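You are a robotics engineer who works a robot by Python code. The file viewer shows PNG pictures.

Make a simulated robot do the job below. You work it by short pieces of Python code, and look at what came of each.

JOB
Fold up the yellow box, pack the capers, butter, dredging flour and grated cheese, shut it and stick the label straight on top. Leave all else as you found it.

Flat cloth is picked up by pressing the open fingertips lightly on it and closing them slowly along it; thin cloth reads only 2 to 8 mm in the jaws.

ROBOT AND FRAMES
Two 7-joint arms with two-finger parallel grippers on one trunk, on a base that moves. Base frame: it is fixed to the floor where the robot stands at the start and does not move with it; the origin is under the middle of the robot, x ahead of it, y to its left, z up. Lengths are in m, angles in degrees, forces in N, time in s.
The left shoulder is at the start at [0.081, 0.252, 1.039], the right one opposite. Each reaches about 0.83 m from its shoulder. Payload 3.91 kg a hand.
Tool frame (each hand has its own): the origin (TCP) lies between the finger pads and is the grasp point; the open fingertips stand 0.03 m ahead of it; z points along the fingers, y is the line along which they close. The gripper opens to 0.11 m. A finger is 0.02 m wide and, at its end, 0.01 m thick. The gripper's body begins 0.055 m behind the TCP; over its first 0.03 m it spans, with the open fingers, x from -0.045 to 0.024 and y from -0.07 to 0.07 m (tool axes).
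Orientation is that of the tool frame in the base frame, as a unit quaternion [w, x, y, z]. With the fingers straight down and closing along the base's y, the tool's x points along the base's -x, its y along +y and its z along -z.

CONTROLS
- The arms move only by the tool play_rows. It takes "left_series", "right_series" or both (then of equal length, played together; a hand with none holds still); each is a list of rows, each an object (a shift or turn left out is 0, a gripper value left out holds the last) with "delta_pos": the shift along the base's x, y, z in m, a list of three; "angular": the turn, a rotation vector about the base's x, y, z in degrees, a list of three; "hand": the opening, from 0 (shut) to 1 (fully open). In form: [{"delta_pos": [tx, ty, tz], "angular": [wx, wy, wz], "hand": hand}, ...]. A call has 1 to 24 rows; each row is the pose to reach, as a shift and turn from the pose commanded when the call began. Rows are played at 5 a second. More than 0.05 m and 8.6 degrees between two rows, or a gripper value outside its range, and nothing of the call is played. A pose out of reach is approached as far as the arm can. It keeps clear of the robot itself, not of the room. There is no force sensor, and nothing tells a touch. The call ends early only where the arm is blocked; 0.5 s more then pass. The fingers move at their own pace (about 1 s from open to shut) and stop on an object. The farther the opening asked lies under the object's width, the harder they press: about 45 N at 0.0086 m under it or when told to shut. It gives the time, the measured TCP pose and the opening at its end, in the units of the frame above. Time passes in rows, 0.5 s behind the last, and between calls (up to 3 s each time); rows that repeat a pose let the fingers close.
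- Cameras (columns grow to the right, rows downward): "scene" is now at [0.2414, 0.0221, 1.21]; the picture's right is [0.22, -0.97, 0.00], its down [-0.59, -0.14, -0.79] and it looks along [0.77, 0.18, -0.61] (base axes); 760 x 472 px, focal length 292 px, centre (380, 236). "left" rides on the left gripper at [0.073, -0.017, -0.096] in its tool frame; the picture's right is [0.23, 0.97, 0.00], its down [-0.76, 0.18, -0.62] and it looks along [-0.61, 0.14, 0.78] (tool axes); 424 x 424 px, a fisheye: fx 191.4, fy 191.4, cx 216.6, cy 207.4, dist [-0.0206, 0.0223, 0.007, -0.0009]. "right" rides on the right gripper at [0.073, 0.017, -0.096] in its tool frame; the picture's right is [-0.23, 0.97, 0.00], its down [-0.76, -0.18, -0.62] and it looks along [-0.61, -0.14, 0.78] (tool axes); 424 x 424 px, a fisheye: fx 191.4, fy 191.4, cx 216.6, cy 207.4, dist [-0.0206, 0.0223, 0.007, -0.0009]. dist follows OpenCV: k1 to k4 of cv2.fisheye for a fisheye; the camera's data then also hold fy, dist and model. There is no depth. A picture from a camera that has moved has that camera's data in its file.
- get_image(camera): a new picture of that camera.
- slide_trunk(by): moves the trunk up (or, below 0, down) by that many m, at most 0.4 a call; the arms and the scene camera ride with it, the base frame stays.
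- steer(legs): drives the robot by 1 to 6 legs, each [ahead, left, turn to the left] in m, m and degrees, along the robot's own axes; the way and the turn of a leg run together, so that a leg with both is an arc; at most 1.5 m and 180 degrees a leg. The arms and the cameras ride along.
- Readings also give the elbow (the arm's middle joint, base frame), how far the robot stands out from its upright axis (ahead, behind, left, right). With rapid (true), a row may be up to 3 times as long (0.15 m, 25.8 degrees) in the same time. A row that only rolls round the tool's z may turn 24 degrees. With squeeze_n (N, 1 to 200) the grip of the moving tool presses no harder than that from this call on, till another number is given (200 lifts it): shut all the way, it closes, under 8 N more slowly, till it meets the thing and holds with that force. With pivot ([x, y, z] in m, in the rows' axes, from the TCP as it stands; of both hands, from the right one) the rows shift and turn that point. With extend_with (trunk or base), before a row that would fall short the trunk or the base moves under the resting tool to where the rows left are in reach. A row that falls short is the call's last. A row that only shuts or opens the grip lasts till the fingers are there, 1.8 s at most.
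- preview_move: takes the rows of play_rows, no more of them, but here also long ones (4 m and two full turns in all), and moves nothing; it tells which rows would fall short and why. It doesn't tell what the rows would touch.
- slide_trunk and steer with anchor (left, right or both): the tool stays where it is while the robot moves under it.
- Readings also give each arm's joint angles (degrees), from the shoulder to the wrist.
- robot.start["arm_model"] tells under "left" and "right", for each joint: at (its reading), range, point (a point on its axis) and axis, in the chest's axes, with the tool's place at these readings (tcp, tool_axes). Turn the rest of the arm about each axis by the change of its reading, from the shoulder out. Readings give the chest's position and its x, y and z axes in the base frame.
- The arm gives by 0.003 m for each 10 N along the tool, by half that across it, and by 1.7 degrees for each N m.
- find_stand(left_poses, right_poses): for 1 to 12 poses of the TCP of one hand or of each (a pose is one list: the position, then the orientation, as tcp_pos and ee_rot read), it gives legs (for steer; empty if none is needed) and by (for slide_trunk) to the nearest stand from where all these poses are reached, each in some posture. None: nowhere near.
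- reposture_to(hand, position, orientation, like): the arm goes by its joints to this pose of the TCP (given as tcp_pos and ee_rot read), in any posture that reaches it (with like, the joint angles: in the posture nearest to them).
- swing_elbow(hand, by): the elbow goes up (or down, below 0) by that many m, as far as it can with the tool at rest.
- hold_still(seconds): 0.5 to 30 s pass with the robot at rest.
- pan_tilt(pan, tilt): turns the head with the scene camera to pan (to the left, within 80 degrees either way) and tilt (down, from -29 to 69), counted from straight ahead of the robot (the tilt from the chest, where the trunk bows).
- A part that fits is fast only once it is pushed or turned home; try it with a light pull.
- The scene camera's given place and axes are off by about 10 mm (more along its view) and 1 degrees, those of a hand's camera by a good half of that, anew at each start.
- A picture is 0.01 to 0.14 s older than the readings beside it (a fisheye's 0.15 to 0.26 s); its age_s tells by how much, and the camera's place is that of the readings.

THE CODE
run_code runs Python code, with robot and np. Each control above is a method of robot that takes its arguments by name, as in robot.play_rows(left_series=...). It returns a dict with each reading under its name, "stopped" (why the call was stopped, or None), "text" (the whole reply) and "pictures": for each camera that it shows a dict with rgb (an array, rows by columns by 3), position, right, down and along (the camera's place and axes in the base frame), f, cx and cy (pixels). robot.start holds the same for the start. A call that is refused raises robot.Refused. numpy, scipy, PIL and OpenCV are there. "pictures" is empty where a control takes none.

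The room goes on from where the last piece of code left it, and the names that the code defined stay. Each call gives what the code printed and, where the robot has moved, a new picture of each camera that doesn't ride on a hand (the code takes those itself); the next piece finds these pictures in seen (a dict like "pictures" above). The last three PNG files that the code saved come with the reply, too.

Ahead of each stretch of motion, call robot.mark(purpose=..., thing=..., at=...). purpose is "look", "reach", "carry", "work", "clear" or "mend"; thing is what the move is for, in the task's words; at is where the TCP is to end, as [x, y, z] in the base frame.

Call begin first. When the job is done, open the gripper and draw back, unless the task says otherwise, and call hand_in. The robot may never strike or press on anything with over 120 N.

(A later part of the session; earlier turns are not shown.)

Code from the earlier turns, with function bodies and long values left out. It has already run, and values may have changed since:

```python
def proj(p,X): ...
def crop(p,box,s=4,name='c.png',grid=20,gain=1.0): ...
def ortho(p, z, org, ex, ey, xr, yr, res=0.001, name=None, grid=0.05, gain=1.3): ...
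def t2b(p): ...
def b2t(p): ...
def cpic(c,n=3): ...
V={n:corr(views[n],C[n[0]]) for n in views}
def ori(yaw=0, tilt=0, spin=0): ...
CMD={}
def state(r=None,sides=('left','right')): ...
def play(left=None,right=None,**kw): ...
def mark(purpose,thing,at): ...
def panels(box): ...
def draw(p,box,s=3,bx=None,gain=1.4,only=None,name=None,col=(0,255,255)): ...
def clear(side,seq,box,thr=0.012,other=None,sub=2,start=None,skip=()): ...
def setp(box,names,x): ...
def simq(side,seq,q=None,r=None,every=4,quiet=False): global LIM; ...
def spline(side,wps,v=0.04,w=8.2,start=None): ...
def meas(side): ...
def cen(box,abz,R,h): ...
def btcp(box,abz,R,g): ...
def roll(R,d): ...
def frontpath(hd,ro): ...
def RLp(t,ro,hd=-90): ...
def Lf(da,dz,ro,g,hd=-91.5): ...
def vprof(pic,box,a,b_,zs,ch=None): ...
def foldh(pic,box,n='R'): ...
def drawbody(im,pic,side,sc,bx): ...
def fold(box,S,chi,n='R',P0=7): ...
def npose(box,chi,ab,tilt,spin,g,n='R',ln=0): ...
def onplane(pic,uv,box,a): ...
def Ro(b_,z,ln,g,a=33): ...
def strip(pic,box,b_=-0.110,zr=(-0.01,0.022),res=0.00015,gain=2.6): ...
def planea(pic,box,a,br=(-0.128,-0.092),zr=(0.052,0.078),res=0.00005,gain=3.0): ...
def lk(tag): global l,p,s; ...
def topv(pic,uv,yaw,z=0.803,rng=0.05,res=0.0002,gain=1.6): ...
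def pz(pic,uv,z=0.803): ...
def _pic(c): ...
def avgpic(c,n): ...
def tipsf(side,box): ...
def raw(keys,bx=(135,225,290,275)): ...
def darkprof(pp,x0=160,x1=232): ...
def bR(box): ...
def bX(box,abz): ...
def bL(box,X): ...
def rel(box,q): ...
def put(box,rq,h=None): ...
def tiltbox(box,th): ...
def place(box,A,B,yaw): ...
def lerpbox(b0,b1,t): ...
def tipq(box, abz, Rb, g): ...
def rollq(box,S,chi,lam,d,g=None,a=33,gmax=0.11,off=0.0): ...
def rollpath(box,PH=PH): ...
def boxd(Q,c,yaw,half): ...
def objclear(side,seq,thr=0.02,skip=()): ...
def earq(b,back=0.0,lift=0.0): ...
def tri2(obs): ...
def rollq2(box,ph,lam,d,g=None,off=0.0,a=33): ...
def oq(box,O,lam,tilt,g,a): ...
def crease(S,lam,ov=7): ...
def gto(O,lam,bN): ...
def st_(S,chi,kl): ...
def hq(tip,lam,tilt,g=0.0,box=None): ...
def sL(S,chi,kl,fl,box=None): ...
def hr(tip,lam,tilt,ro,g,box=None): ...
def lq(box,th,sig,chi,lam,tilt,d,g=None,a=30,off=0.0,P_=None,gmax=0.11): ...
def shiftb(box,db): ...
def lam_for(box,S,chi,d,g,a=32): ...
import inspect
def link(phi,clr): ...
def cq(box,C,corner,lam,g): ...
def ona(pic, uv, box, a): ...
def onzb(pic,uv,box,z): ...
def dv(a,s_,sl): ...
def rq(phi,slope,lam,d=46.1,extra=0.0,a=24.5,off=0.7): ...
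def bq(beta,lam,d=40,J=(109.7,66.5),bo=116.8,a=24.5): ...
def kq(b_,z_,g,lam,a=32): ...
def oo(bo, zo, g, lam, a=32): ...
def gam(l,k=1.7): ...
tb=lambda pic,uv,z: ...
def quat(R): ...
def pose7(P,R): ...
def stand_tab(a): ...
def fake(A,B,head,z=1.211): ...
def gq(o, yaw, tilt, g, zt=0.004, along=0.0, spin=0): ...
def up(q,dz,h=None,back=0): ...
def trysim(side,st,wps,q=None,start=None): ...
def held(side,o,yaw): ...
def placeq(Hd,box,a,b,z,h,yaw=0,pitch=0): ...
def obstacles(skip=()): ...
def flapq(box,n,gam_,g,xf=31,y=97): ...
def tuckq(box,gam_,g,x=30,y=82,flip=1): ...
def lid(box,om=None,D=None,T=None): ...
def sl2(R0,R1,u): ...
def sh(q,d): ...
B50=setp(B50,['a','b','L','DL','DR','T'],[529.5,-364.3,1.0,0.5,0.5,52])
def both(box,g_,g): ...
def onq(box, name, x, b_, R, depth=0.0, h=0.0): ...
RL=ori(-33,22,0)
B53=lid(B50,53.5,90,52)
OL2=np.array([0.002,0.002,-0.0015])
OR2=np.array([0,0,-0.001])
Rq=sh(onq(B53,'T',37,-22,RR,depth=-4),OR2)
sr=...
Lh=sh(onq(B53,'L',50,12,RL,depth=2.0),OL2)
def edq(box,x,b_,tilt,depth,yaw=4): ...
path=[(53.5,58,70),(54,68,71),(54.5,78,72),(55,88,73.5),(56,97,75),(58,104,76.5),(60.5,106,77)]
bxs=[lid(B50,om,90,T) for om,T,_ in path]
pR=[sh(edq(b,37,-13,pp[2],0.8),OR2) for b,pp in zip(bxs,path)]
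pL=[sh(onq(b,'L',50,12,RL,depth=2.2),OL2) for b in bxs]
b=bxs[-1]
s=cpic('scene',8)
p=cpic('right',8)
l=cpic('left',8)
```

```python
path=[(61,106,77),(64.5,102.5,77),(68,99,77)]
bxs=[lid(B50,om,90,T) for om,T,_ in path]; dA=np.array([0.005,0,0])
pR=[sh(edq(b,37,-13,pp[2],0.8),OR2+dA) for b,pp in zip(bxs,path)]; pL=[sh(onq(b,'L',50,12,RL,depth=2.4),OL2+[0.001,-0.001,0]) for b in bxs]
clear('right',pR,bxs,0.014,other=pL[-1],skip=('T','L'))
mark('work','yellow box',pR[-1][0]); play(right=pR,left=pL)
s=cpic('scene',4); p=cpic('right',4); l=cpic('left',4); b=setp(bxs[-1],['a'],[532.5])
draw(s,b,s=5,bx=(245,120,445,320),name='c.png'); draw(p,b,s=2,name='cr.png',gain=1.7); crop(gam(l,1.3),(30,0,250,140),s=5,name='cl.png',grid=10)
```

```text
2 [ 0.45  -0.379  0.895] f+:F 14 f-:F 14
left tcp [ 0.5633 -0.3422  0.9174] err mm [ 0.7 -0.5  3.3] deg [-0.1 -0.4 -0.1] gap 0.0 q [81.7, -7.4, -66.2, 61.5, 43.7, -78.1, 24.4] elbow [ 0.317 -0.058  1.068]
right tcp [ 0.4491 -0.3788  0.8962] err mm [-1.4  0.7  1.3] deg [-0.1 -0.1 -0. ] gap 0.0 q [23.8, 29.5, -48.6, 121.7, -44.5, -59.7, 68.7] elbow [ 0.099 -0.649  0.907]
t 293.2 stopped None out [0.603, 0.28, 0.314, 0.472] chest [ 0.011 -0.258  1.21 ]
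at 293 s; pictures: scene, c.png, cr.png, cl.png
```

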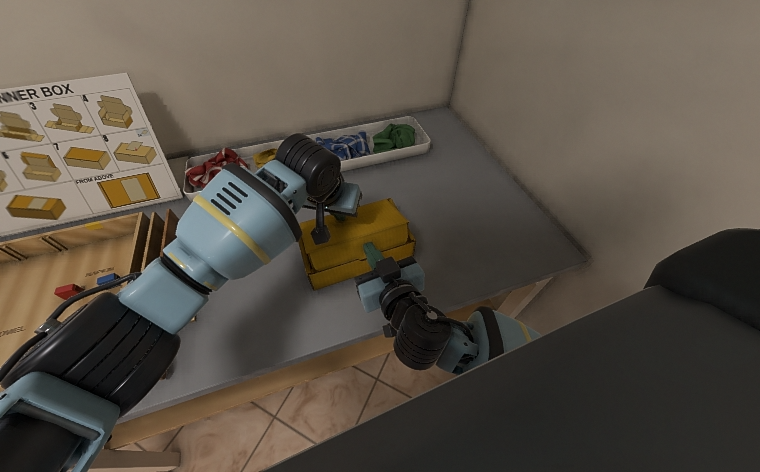

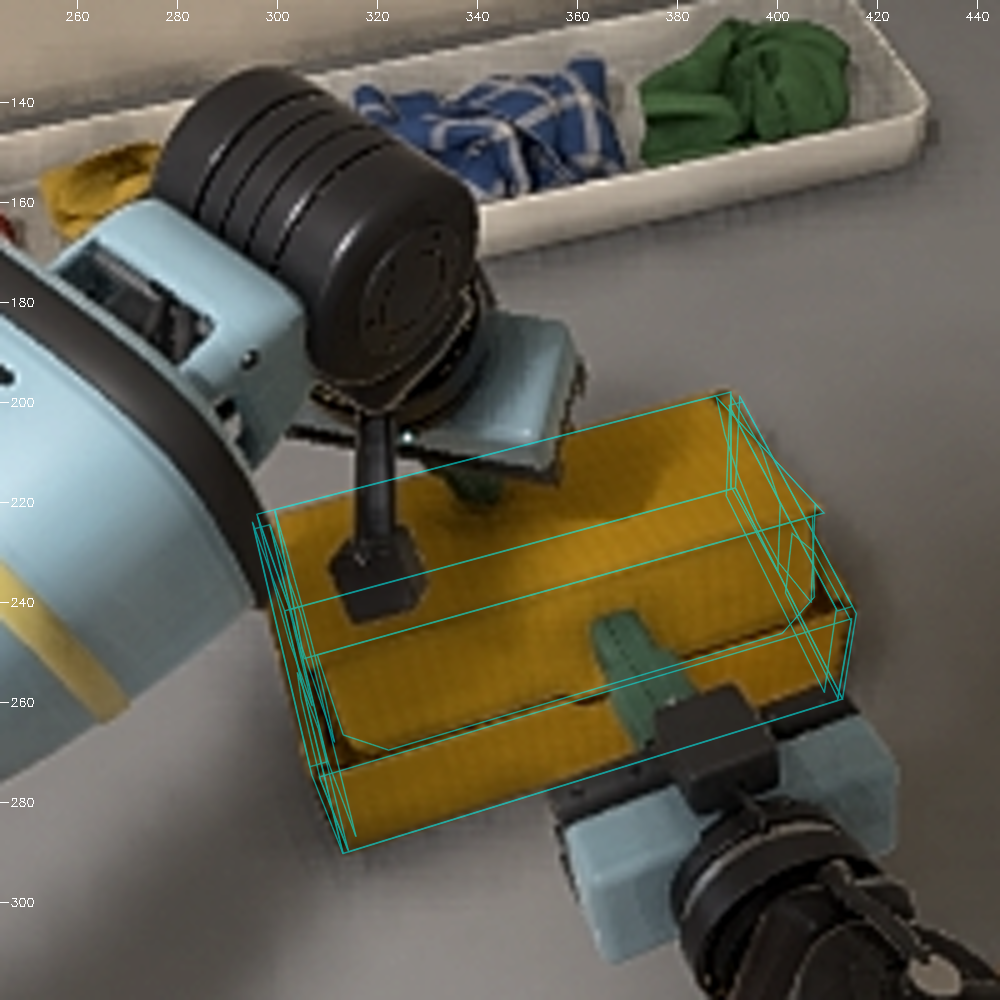

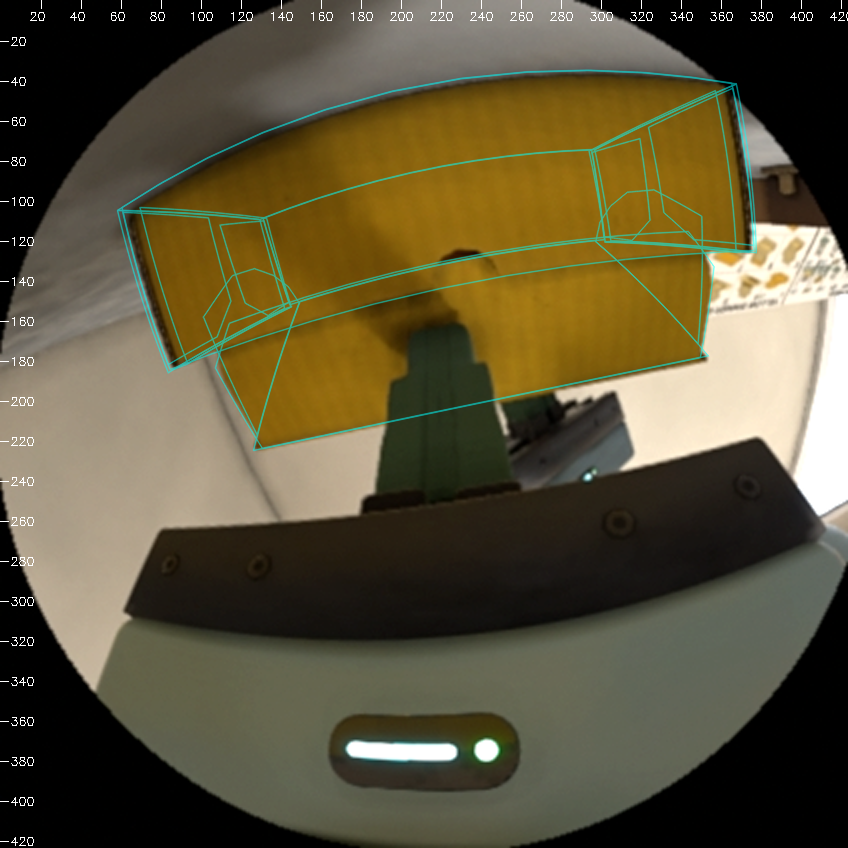

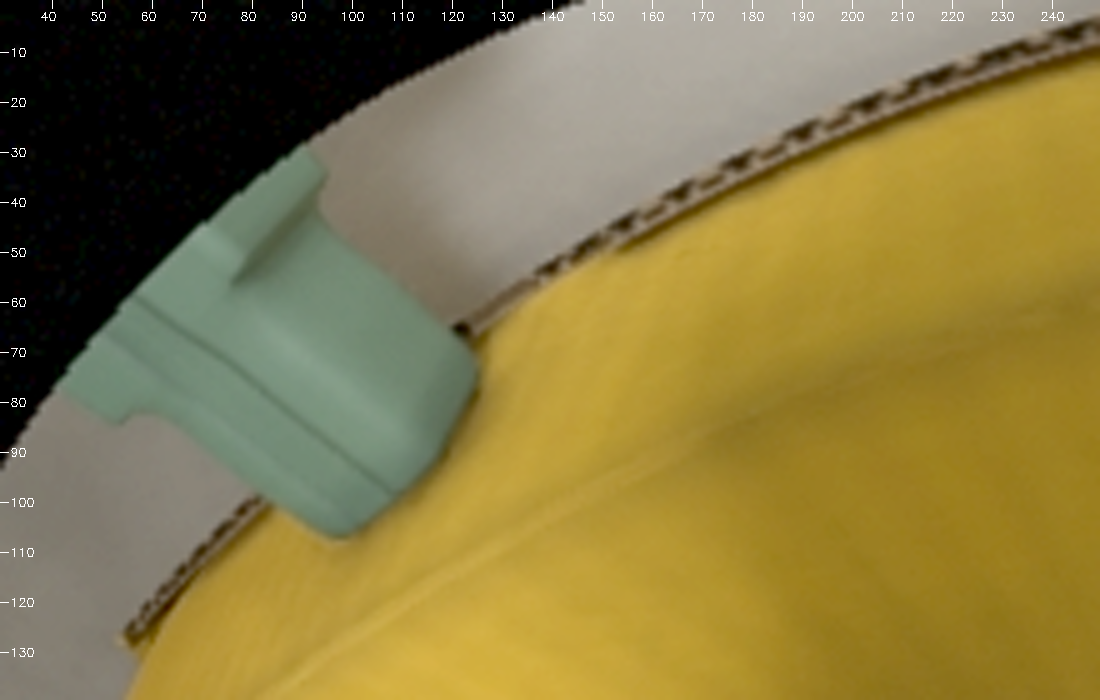

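```python
B51=setp(B50,['a'],[532.0])
bxs=[lid(B51,om,90,T) for om,T in [(69,99),(74,96),(80,94),(86,92),(90.5,90),(92,90)]]
pL=[sh(onq(b,'L',50,12,RL,depth=d_),OL2+[-0.0015,-0.001,0]) for b,d_ in zip(bxs,(2.6,3,3.5,4,4.5,5))]
P,R,h=CMD['right']
pR=spline('right',[(P+[-0.02,-0.004,0.006],R,0),(np.array([0.40,-0.46,0.945]),ori(10,58,0),0)],v=0.025)
print(len(pR)); clear('right',pR,bxs[1],0.012,other=pL[-1]); simq('right',pR)
mark('work','yellow box',pL[-1][0]); play(right=pR,left=pL)
s=cpic('scene',4); p=cpic('right',4); l=cpic('left',4); b=bxs[-2]
draw(s,b,s=5,bx=(245,120,445,320),name='c.png'); draw(p,b,s=2,name='cr.png',gain=1.5); draw(l,b,s=2,name='cl.png',gain=1.3)
```

```text
5
0 [ 0.43  -0.384  0.901] f+:L 6 f+:T 6 f-:L 6 f-:T 5
3 [ 0.402 -0.432  0.932] [ 23.  44. -43. 141. -17. -71.  58.] elbow [ 0.09 -0.72  0.95] wrist [ 0.24 -0.46  1.02] 
4 [ 0.4   -0.46   0.945] [ 24.  52. -38. 144.  -4. -71.  58.] elbow [ 0.1  -0.76  0.99] wrist [ 0.24 -0.49  1.04] 
elbow most right -0.756
left tcp [ 0.5537 -0.3519  0.8977] err mm [-0.4 -1.8  6.8] deg [-0.2 -0.5 -0.2] gap 0.0 q [79.8, -8.3, -67.5, 61.0, 42.1, -76.4, 25.4] elbow [ 0.309 -0.065  1.056]
right tcp [ 0.4008 -0.4557  0.9423] err mm [ 0.8  4.3 -2.7] deg [ 0.2 -0.6 -0.2] gap 0.0 q [24.3, 50.7, -39.0, 143.9, -5.5, -71.6, 57.9] elbow [ 0.103 -0.751  0.982]
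t 294.7 stopped None out [0.594, 0.28, 0.315, 0.574] chest [ 0.011 -0.258  1.21 ]
at 295 s; pictures: scene, c.png, cr.png, cl.png
```

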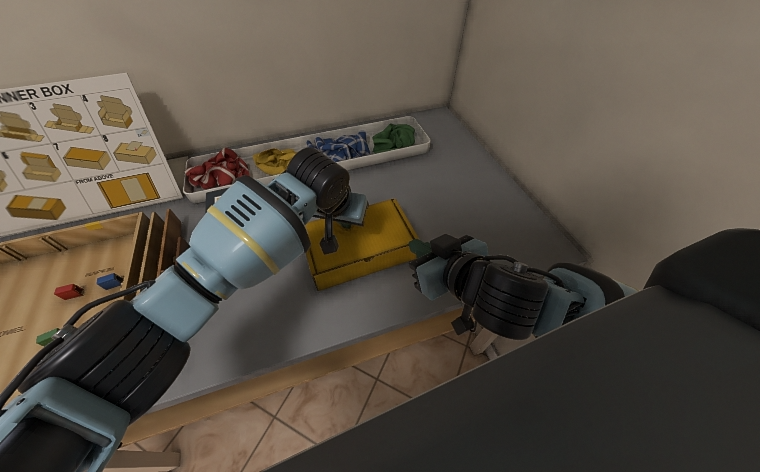

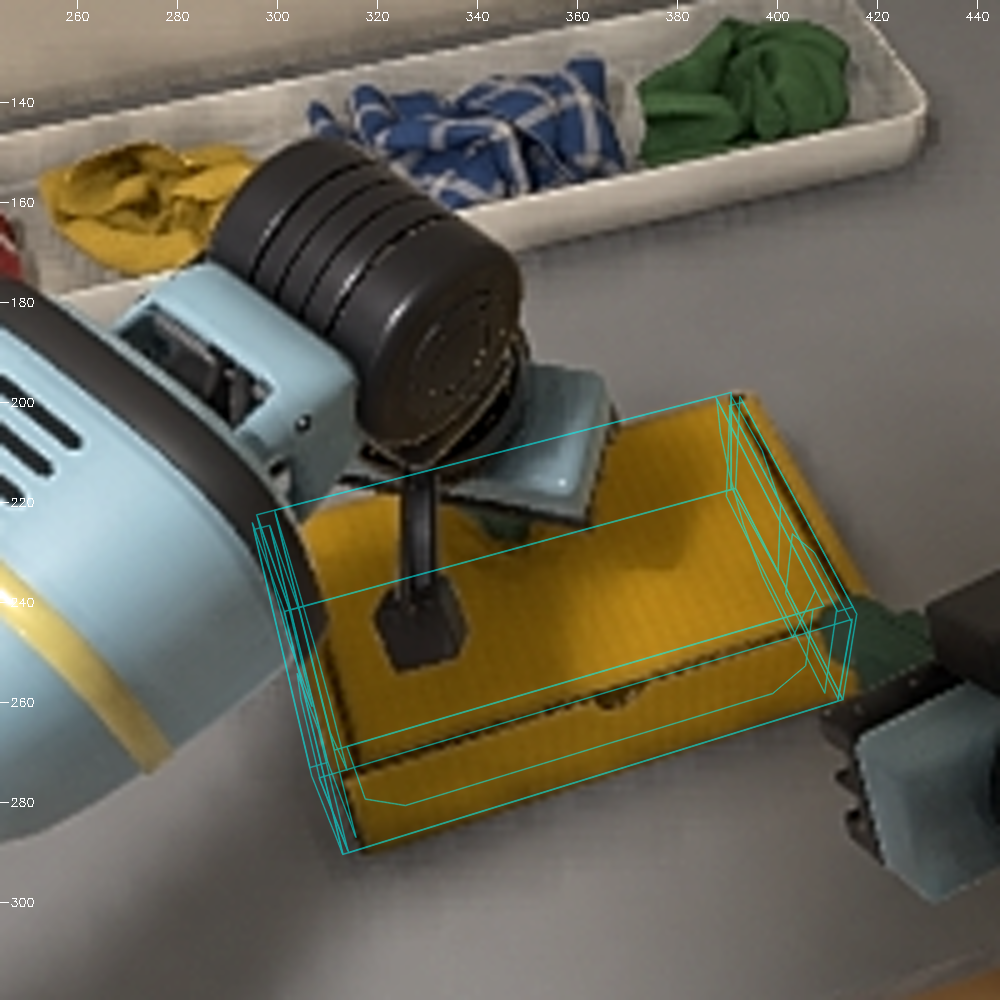

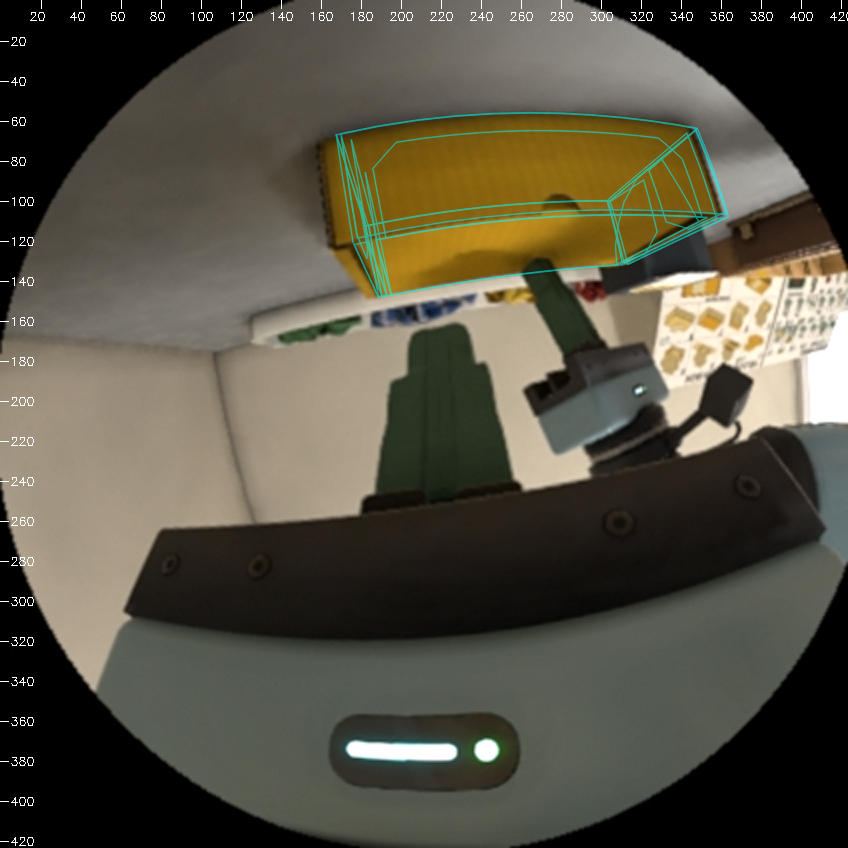

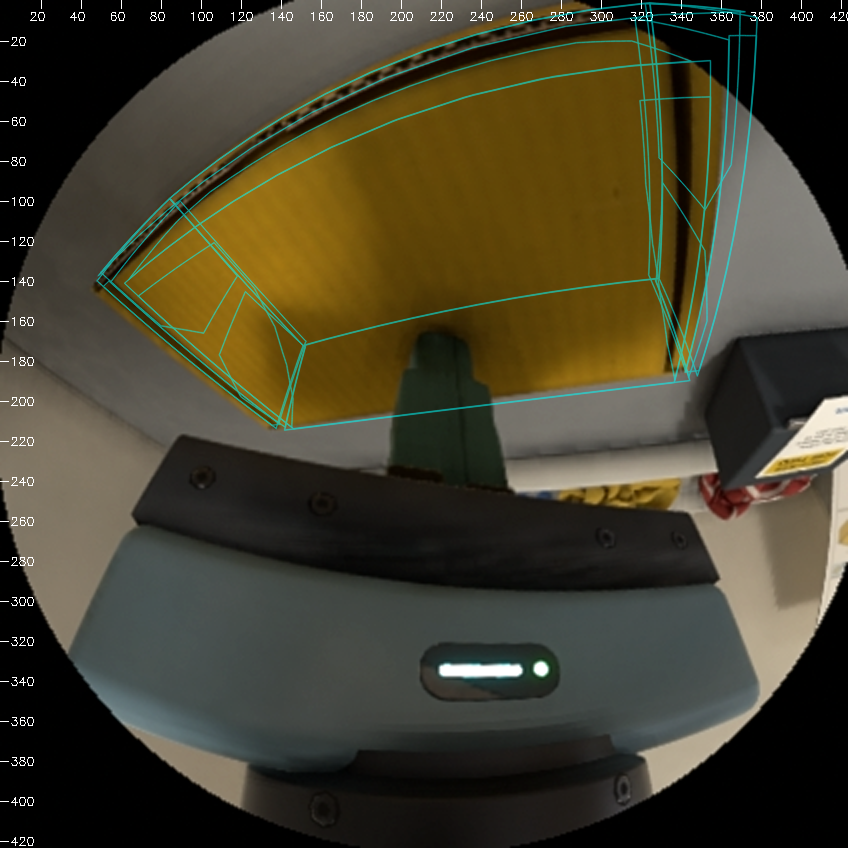

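```python
state()
p=cpic('scene','n_s'); pl=cpic('left','n_l'); pr=cpic('right','n_r')
import inspect
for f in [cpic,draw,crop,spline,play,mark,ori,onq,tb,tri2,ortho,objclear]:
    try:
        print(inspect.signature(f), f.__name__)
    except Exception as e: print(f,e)
```

```text
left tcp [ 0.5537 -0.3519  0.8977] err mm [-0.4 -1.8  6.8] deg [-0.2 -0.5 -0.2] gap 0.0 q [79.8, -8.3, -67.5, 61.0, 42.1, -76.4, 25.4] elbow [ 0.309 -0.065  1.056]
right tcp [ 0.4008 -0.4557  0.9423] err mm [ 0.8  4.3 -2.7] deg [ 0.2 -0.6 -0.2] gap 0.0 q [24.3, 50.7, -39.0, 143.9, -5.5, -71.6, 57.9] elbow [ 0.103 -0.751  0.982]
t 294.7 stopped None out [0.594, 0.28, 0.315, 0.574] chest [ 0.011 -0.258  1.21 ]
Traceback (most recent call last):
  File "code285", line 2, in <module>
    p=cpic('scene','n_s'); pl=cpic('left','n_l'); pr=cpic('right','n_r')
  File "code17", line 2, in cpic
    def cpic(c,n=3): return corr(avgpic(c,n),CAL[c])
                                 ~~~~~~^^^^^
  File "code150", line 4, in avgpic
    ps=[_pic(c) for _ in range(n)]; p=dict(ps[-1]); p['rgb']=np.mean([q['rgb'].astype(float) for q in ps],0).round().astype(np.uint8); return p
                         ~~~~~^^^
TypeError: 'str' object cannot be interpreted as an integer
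at 295 s; pictures: none, as the robot has not moved
```

```python
import inspect
V['z_s']=cpic('scene',3); V['z_l']=cpic('left',3); V['z_r']=cpic('right',3)
from PIL import Image
Image.fromarray(V['z_s']['rgb']).resize((1520,944),Image.LANCZOS).save('a.png')
Image.fromarray(V['z_l']['rgb']).resize((848,848),Image.LANCZOS).save('b.png')
Image.fromarray(V['z_r']['rgb']).resize((848,848),Image.LANCZOS).save('c.png')
print(B51)
```

```text
{'c': array([ 0.532 , -0.3643,  0.8015]), 'yaw': np.float64(0.3), 'pitch': 0, 'roll': 0, 'ang': {'K': 85.5, 'T': 52, 'F': 89, 'FR': 90, 'KR': 90, 'SR': 90, 'PR': 90, 'IR': 90, 'KL': 90, 'FL': 90, 'L': 1.0, 'SL': 90, 'IL': 90, 'PL': 90, 'DL': 0.5, 'DR': 0.5}}
at 295 s; pictures: a.png, b.png, c.png
```

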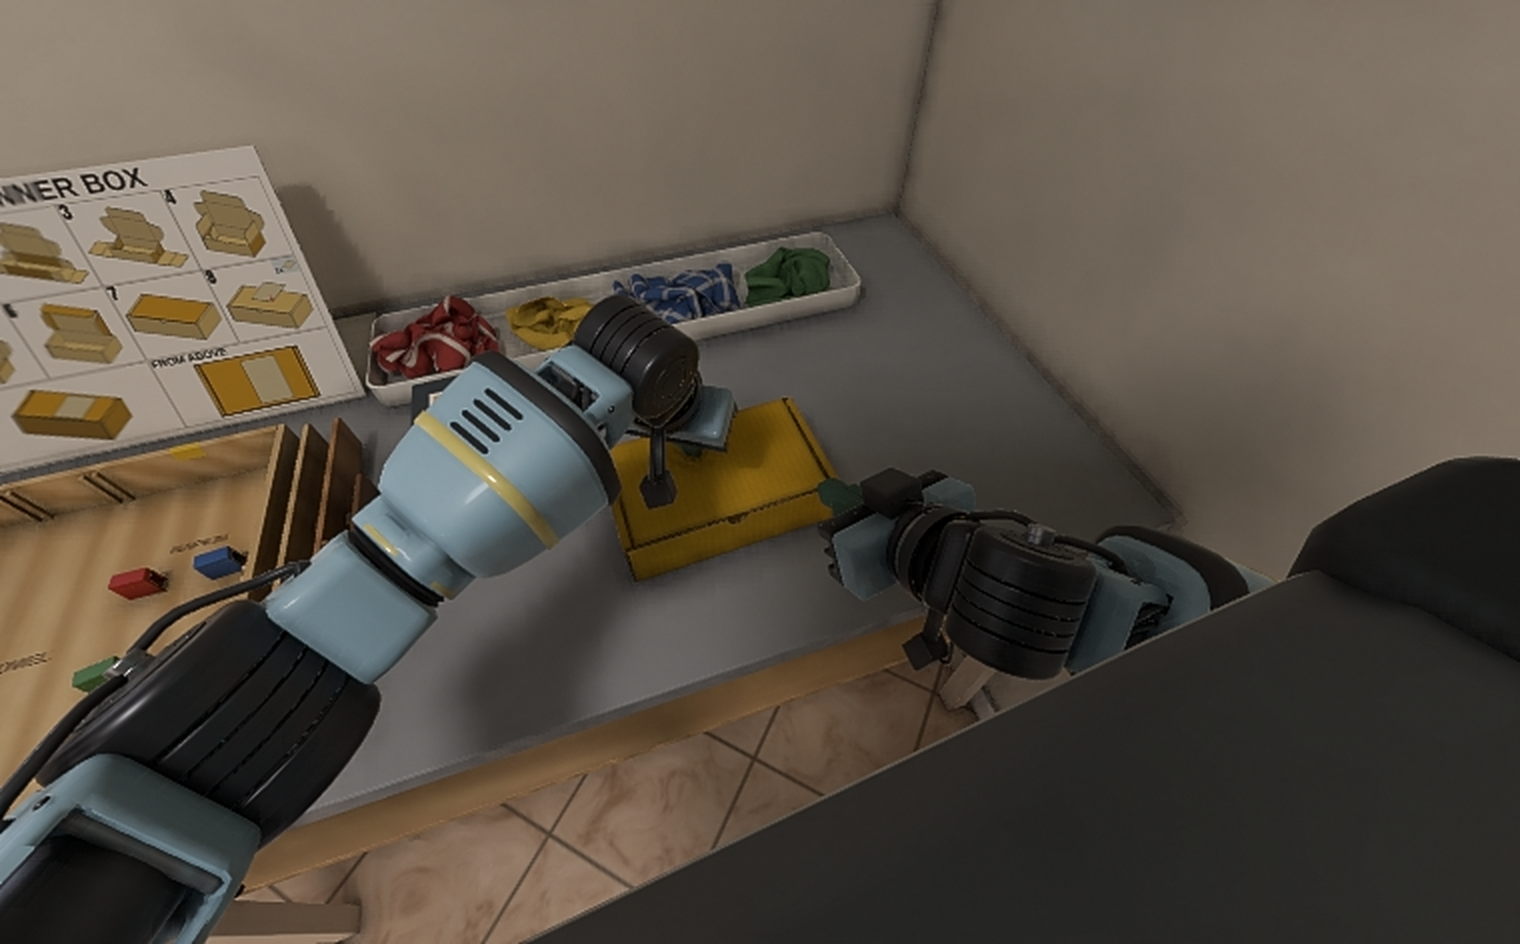

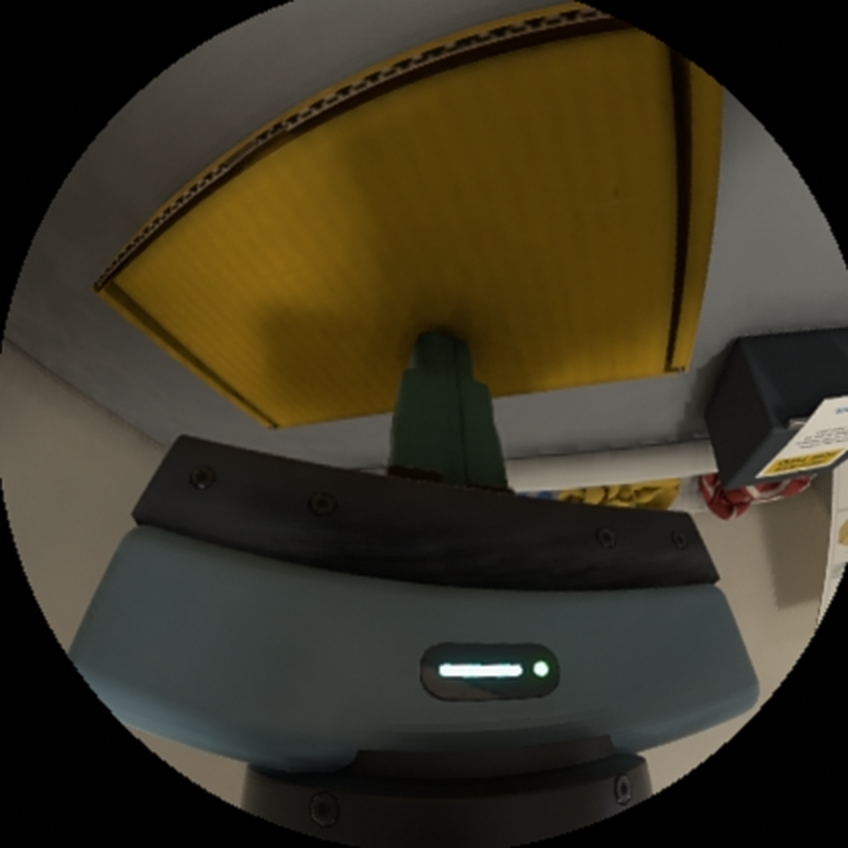

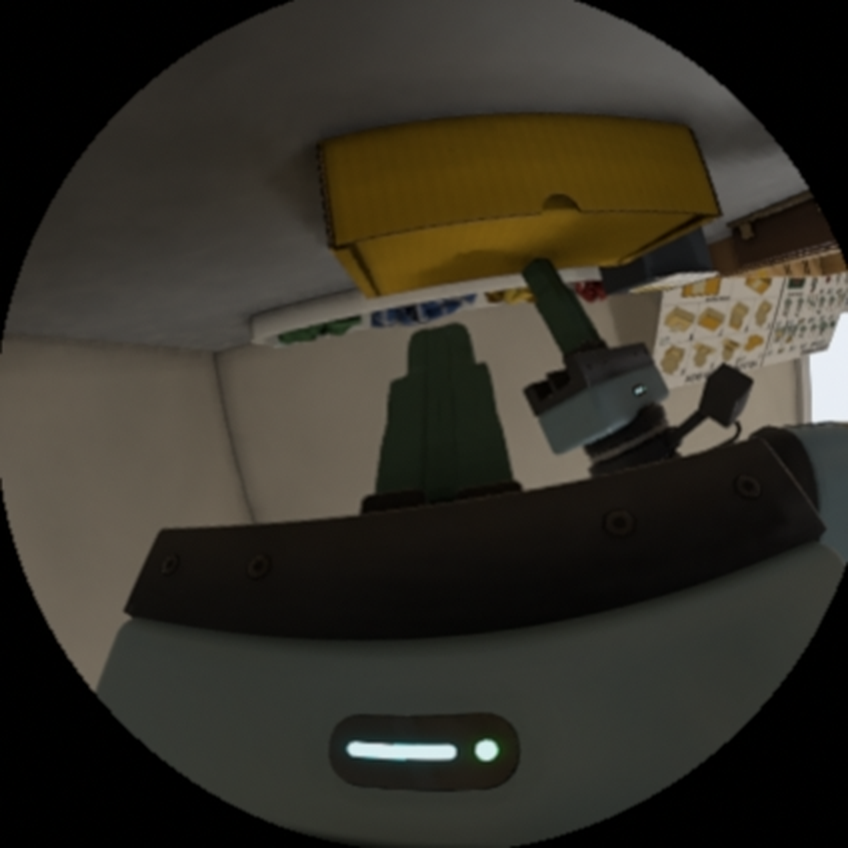

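```python
for k in ['s46','s43','t_s','ch_l','ch_l2','u_l','w_l','z_l']:
    p=V[k]
    print(k, p['rgb'].shape, np.round(b2t(np.array(p['position'])),3), np.round(proj(p,t2b(np.array([0.70,-0.12,0.875]))),1))
print(list(V.keys()))
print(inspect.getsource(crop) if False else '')
```

```text
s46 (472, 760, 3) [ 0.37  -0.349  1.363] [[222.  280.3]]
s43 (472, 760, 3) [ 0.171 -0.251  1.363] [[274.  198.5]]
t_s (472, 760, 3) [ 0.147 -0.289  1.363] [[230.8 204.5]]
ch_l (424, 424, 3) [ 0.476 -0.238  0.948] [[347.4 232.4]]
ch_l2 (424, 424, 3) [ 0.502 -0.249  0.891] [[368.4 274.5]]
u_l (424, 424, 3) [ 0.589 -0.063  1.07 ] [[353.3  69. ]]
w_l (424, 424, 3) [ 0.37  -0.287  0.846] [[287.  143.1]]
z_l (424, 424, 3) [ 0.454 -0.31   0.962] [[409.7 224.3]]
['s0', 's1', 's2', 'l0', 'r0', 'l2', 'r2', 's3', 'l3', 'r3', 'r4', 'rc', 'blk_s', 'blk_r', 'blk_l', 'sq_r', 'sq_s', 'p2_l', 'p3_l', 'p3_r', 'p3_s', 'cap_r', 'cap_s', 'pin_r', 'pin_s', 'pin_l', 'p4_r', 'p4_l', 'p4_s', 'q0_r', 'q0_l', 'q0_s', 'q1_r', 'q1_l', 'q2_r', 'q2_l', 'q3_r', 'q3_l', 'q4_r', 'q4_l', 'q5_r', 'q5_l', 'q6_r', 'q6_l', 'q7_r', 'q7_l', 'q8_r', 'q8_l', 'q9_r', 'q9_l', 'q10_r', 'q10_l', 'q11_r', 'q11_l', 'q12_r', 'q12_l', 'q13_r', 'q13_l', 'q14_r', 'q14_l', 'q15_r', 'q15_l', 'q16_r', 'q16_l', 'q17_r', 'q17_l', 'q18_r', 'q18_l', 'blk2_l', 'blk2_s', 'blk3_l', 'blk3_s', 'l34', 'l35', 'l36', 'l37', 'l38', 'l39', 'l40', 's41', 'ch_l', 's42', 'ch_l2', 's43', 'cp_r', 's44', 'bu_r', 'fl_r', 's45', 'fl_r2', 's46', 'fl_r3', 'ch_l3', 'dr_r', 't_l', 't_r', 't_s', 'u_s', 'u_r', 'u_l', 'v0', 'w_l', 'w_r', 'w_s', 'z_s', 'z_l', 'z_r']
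at 295 s; pictures: none, as the robot has not moved
```

```python
crop(V['s46'],(170,235,280,335),s=10,name='a.png',grid=10,gain=1.3)
crop(V['ch_l'],(290,170,410,290),s=8,name='b.png',grid=10,gain=1.3)
crop(V['ch_l2'],(300,210,424,334),s=8,name='c.png',grid=10,gain=1.3)
```

```text
at 295 s; pictures: a.png, b.png, c.png
```

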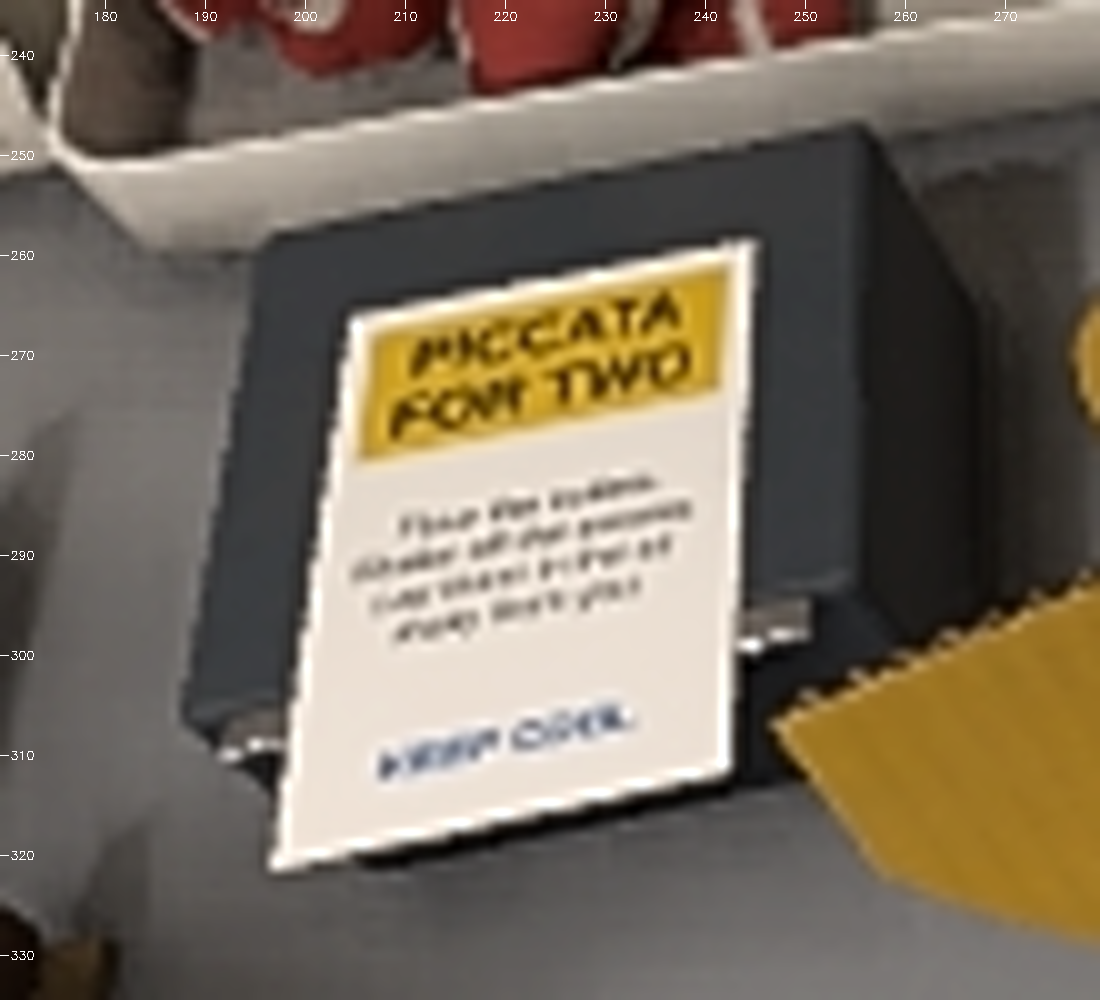

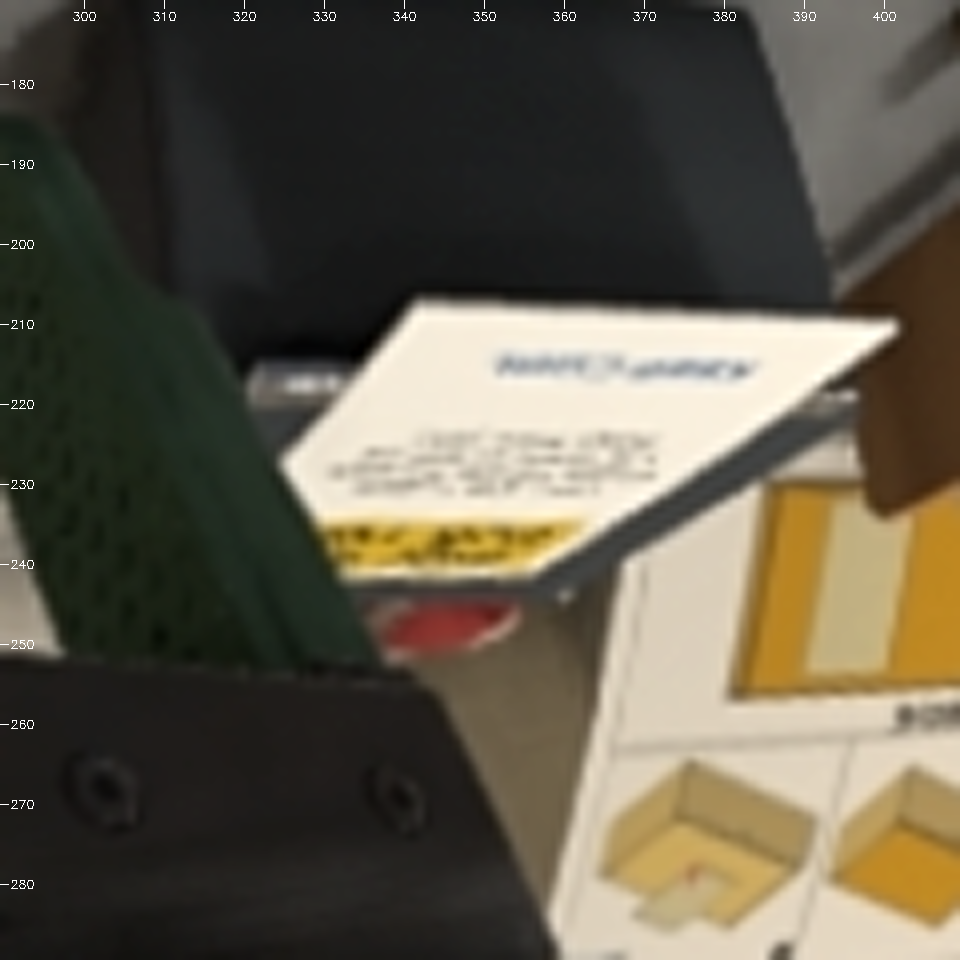

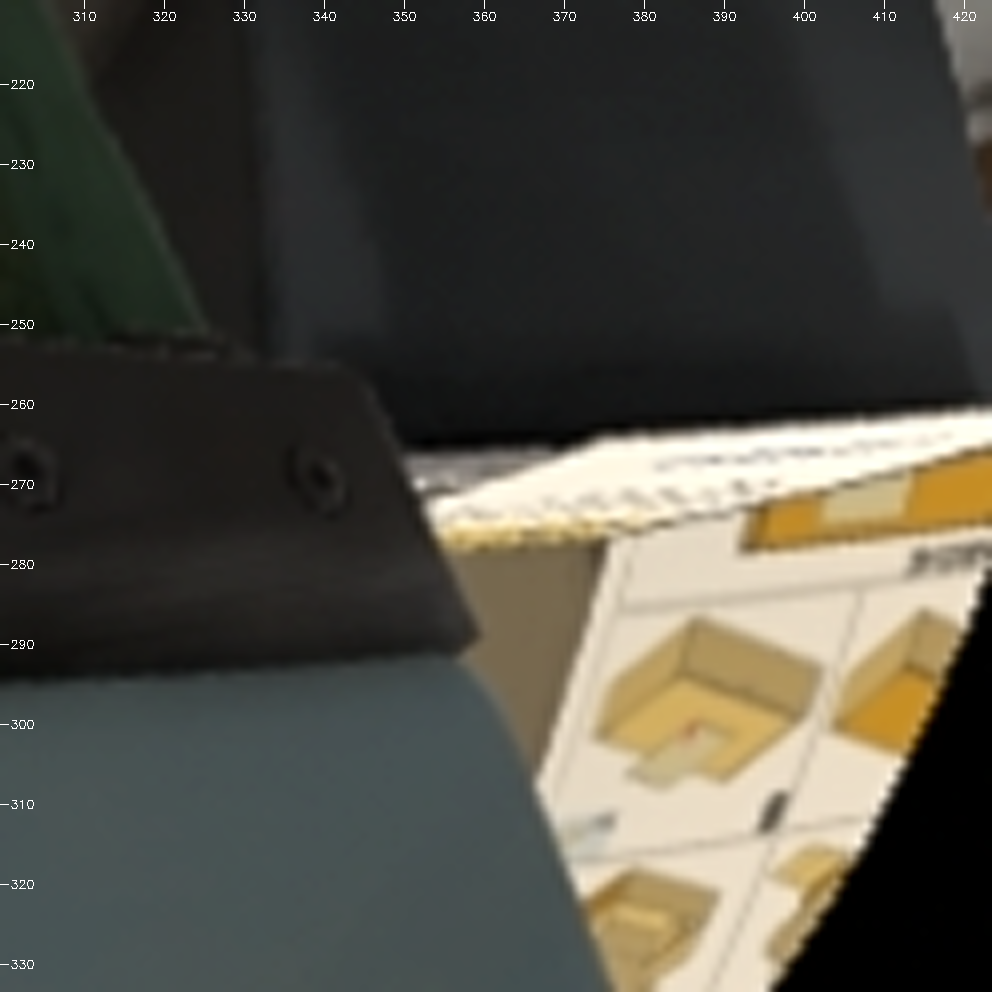

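```python
s=V['s46'];c1=V['ch_l'];c2=V['ch_l2']
obs={'FL':[(s,(196.5,321.3)),(c1,(401.7,209.7))],
     'FR':[(s,(242.3,311.3)),(c1,(341.3,206.7)),(c2,(374.0,264.3))],
     'BL':[(s,(204.5,266.2)),(c1,(356.0,241.5)),(c2,(377,276.3))],
     'barR':[(s,(250.3,297.5)),(c1,(321.5,216))],
    }
for k,o in obs.items(): print(k,tri2(o))
for z in (0.872,0.876,0.88):
    print(z,[np.round(tb(s,uv,z),4) for uv in [(196.5,321.3),(242.3,311.3),(245,258.3),(204.5,266.2)]])
    print('   disp',[np.round(tb(s,uv,z),4) for uv in [(187.7,305.5),(255,291.5),(255,247),(196,258.3)]], 'bar',[np.round(tb(s,uv,z),4) for uv in [(191.5,310),(250.3,297.8)]])
crop(V['ch_l2'],(355,255,424,340),s=12,name='a.png',grid=10,gain=1.1)
crop(V['u_l'],(290,0,424,130),s=8,name='b.png',grid=10,gain=1.3)
crop(V['z_l'],(340,150,424,260),s=9,name='c.png',grid=10,gain=1.3)
```

```text
FL (array([ 0.6272, -0.0847,  0.8745]), [array([ 0.3, -0.3]), array([ 0.5, -0.1])])
FR (array([ 0.6283, -0.1606,  0.8737]), [array([ 0.4, -0.3]), array([ 0.1, -0. ]), array([ 0.8, -0.1])])
BL (array([ 0.7391, -0.0834,  0.8758]), [array([-0.6,  0.5]), array([ 1. , -0.5]), array([-2.1,  0.6])])
barR (array([ 0.6523, -0.173 ,  0.8735]), [array([ 0.2, -0.1]), array([0.3, 0. ])])
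0.872 [array([ 0.6281, -0.083 ,  0.872 ]), array([ 0.6289, -0.1593,  0.872 ]), array([ 0.7437, -0.1589,  0.872 ]), array([ 0.7428, -0.0823,  0.872 ])]
   disp [array([ 0.6627, -0.0634,  0.872 ]), array([ 0.6635, -0.1802,  0.872 ]), array([ 0.7678, -0.1777,  0.872 ]), array([ 0.7663, -0.0633,  0.872 ])] bar [array([ 0.6521, -0.0713,  0.872 ]), array([ 0.6525, -0.1722,  0.872 ])]
0.876 [array([ 0.626 , -0.0851,  0.876 ]), array([ 0.6268, -0.1608,  0.876 ]), array([ 0.7407, -0.1605,  0.876 ]), array([ 0.7398, -0.0844,  0.876 ])]
   disp [array([ 0.6603, -0.0657,  0.876 ]), array([ 0.6612, -0.1816,  0.876 ]), array([ 0.7645, -0.1791,  0.876 ]), array([ 0.763 , -0.0657,  0.876 ])] bar [array([ 0.6498, -0.0736,  0.876 ]), array([ 0.6502, -0.1736,  0.876 ])]
0.88 [array([ 0.6239, -0.0873,  0.88  ]), array([ 0.6247, -0.1624,  0.88  ]), array([ 0.7376, -0.162 ,  0.88  ]), array([ 0.7367, -0.0866,  0.88  ])]
   disp [array([ 0.6579, -0.0681,  0.88  ]), array([ 0.6588, -0.183 ,  0.88  ]), array([ 0.7613, -0.1805,  0.88  ]), array([ 0.7598, -0.068 ,  0.88  ])] bar [array([ 0.6475, -0.0759,  0.88  ]), array([ 0.6479, -0.1751,  0.88  ])]
at 295 s; pictures: a.png, b.png, c.png
```

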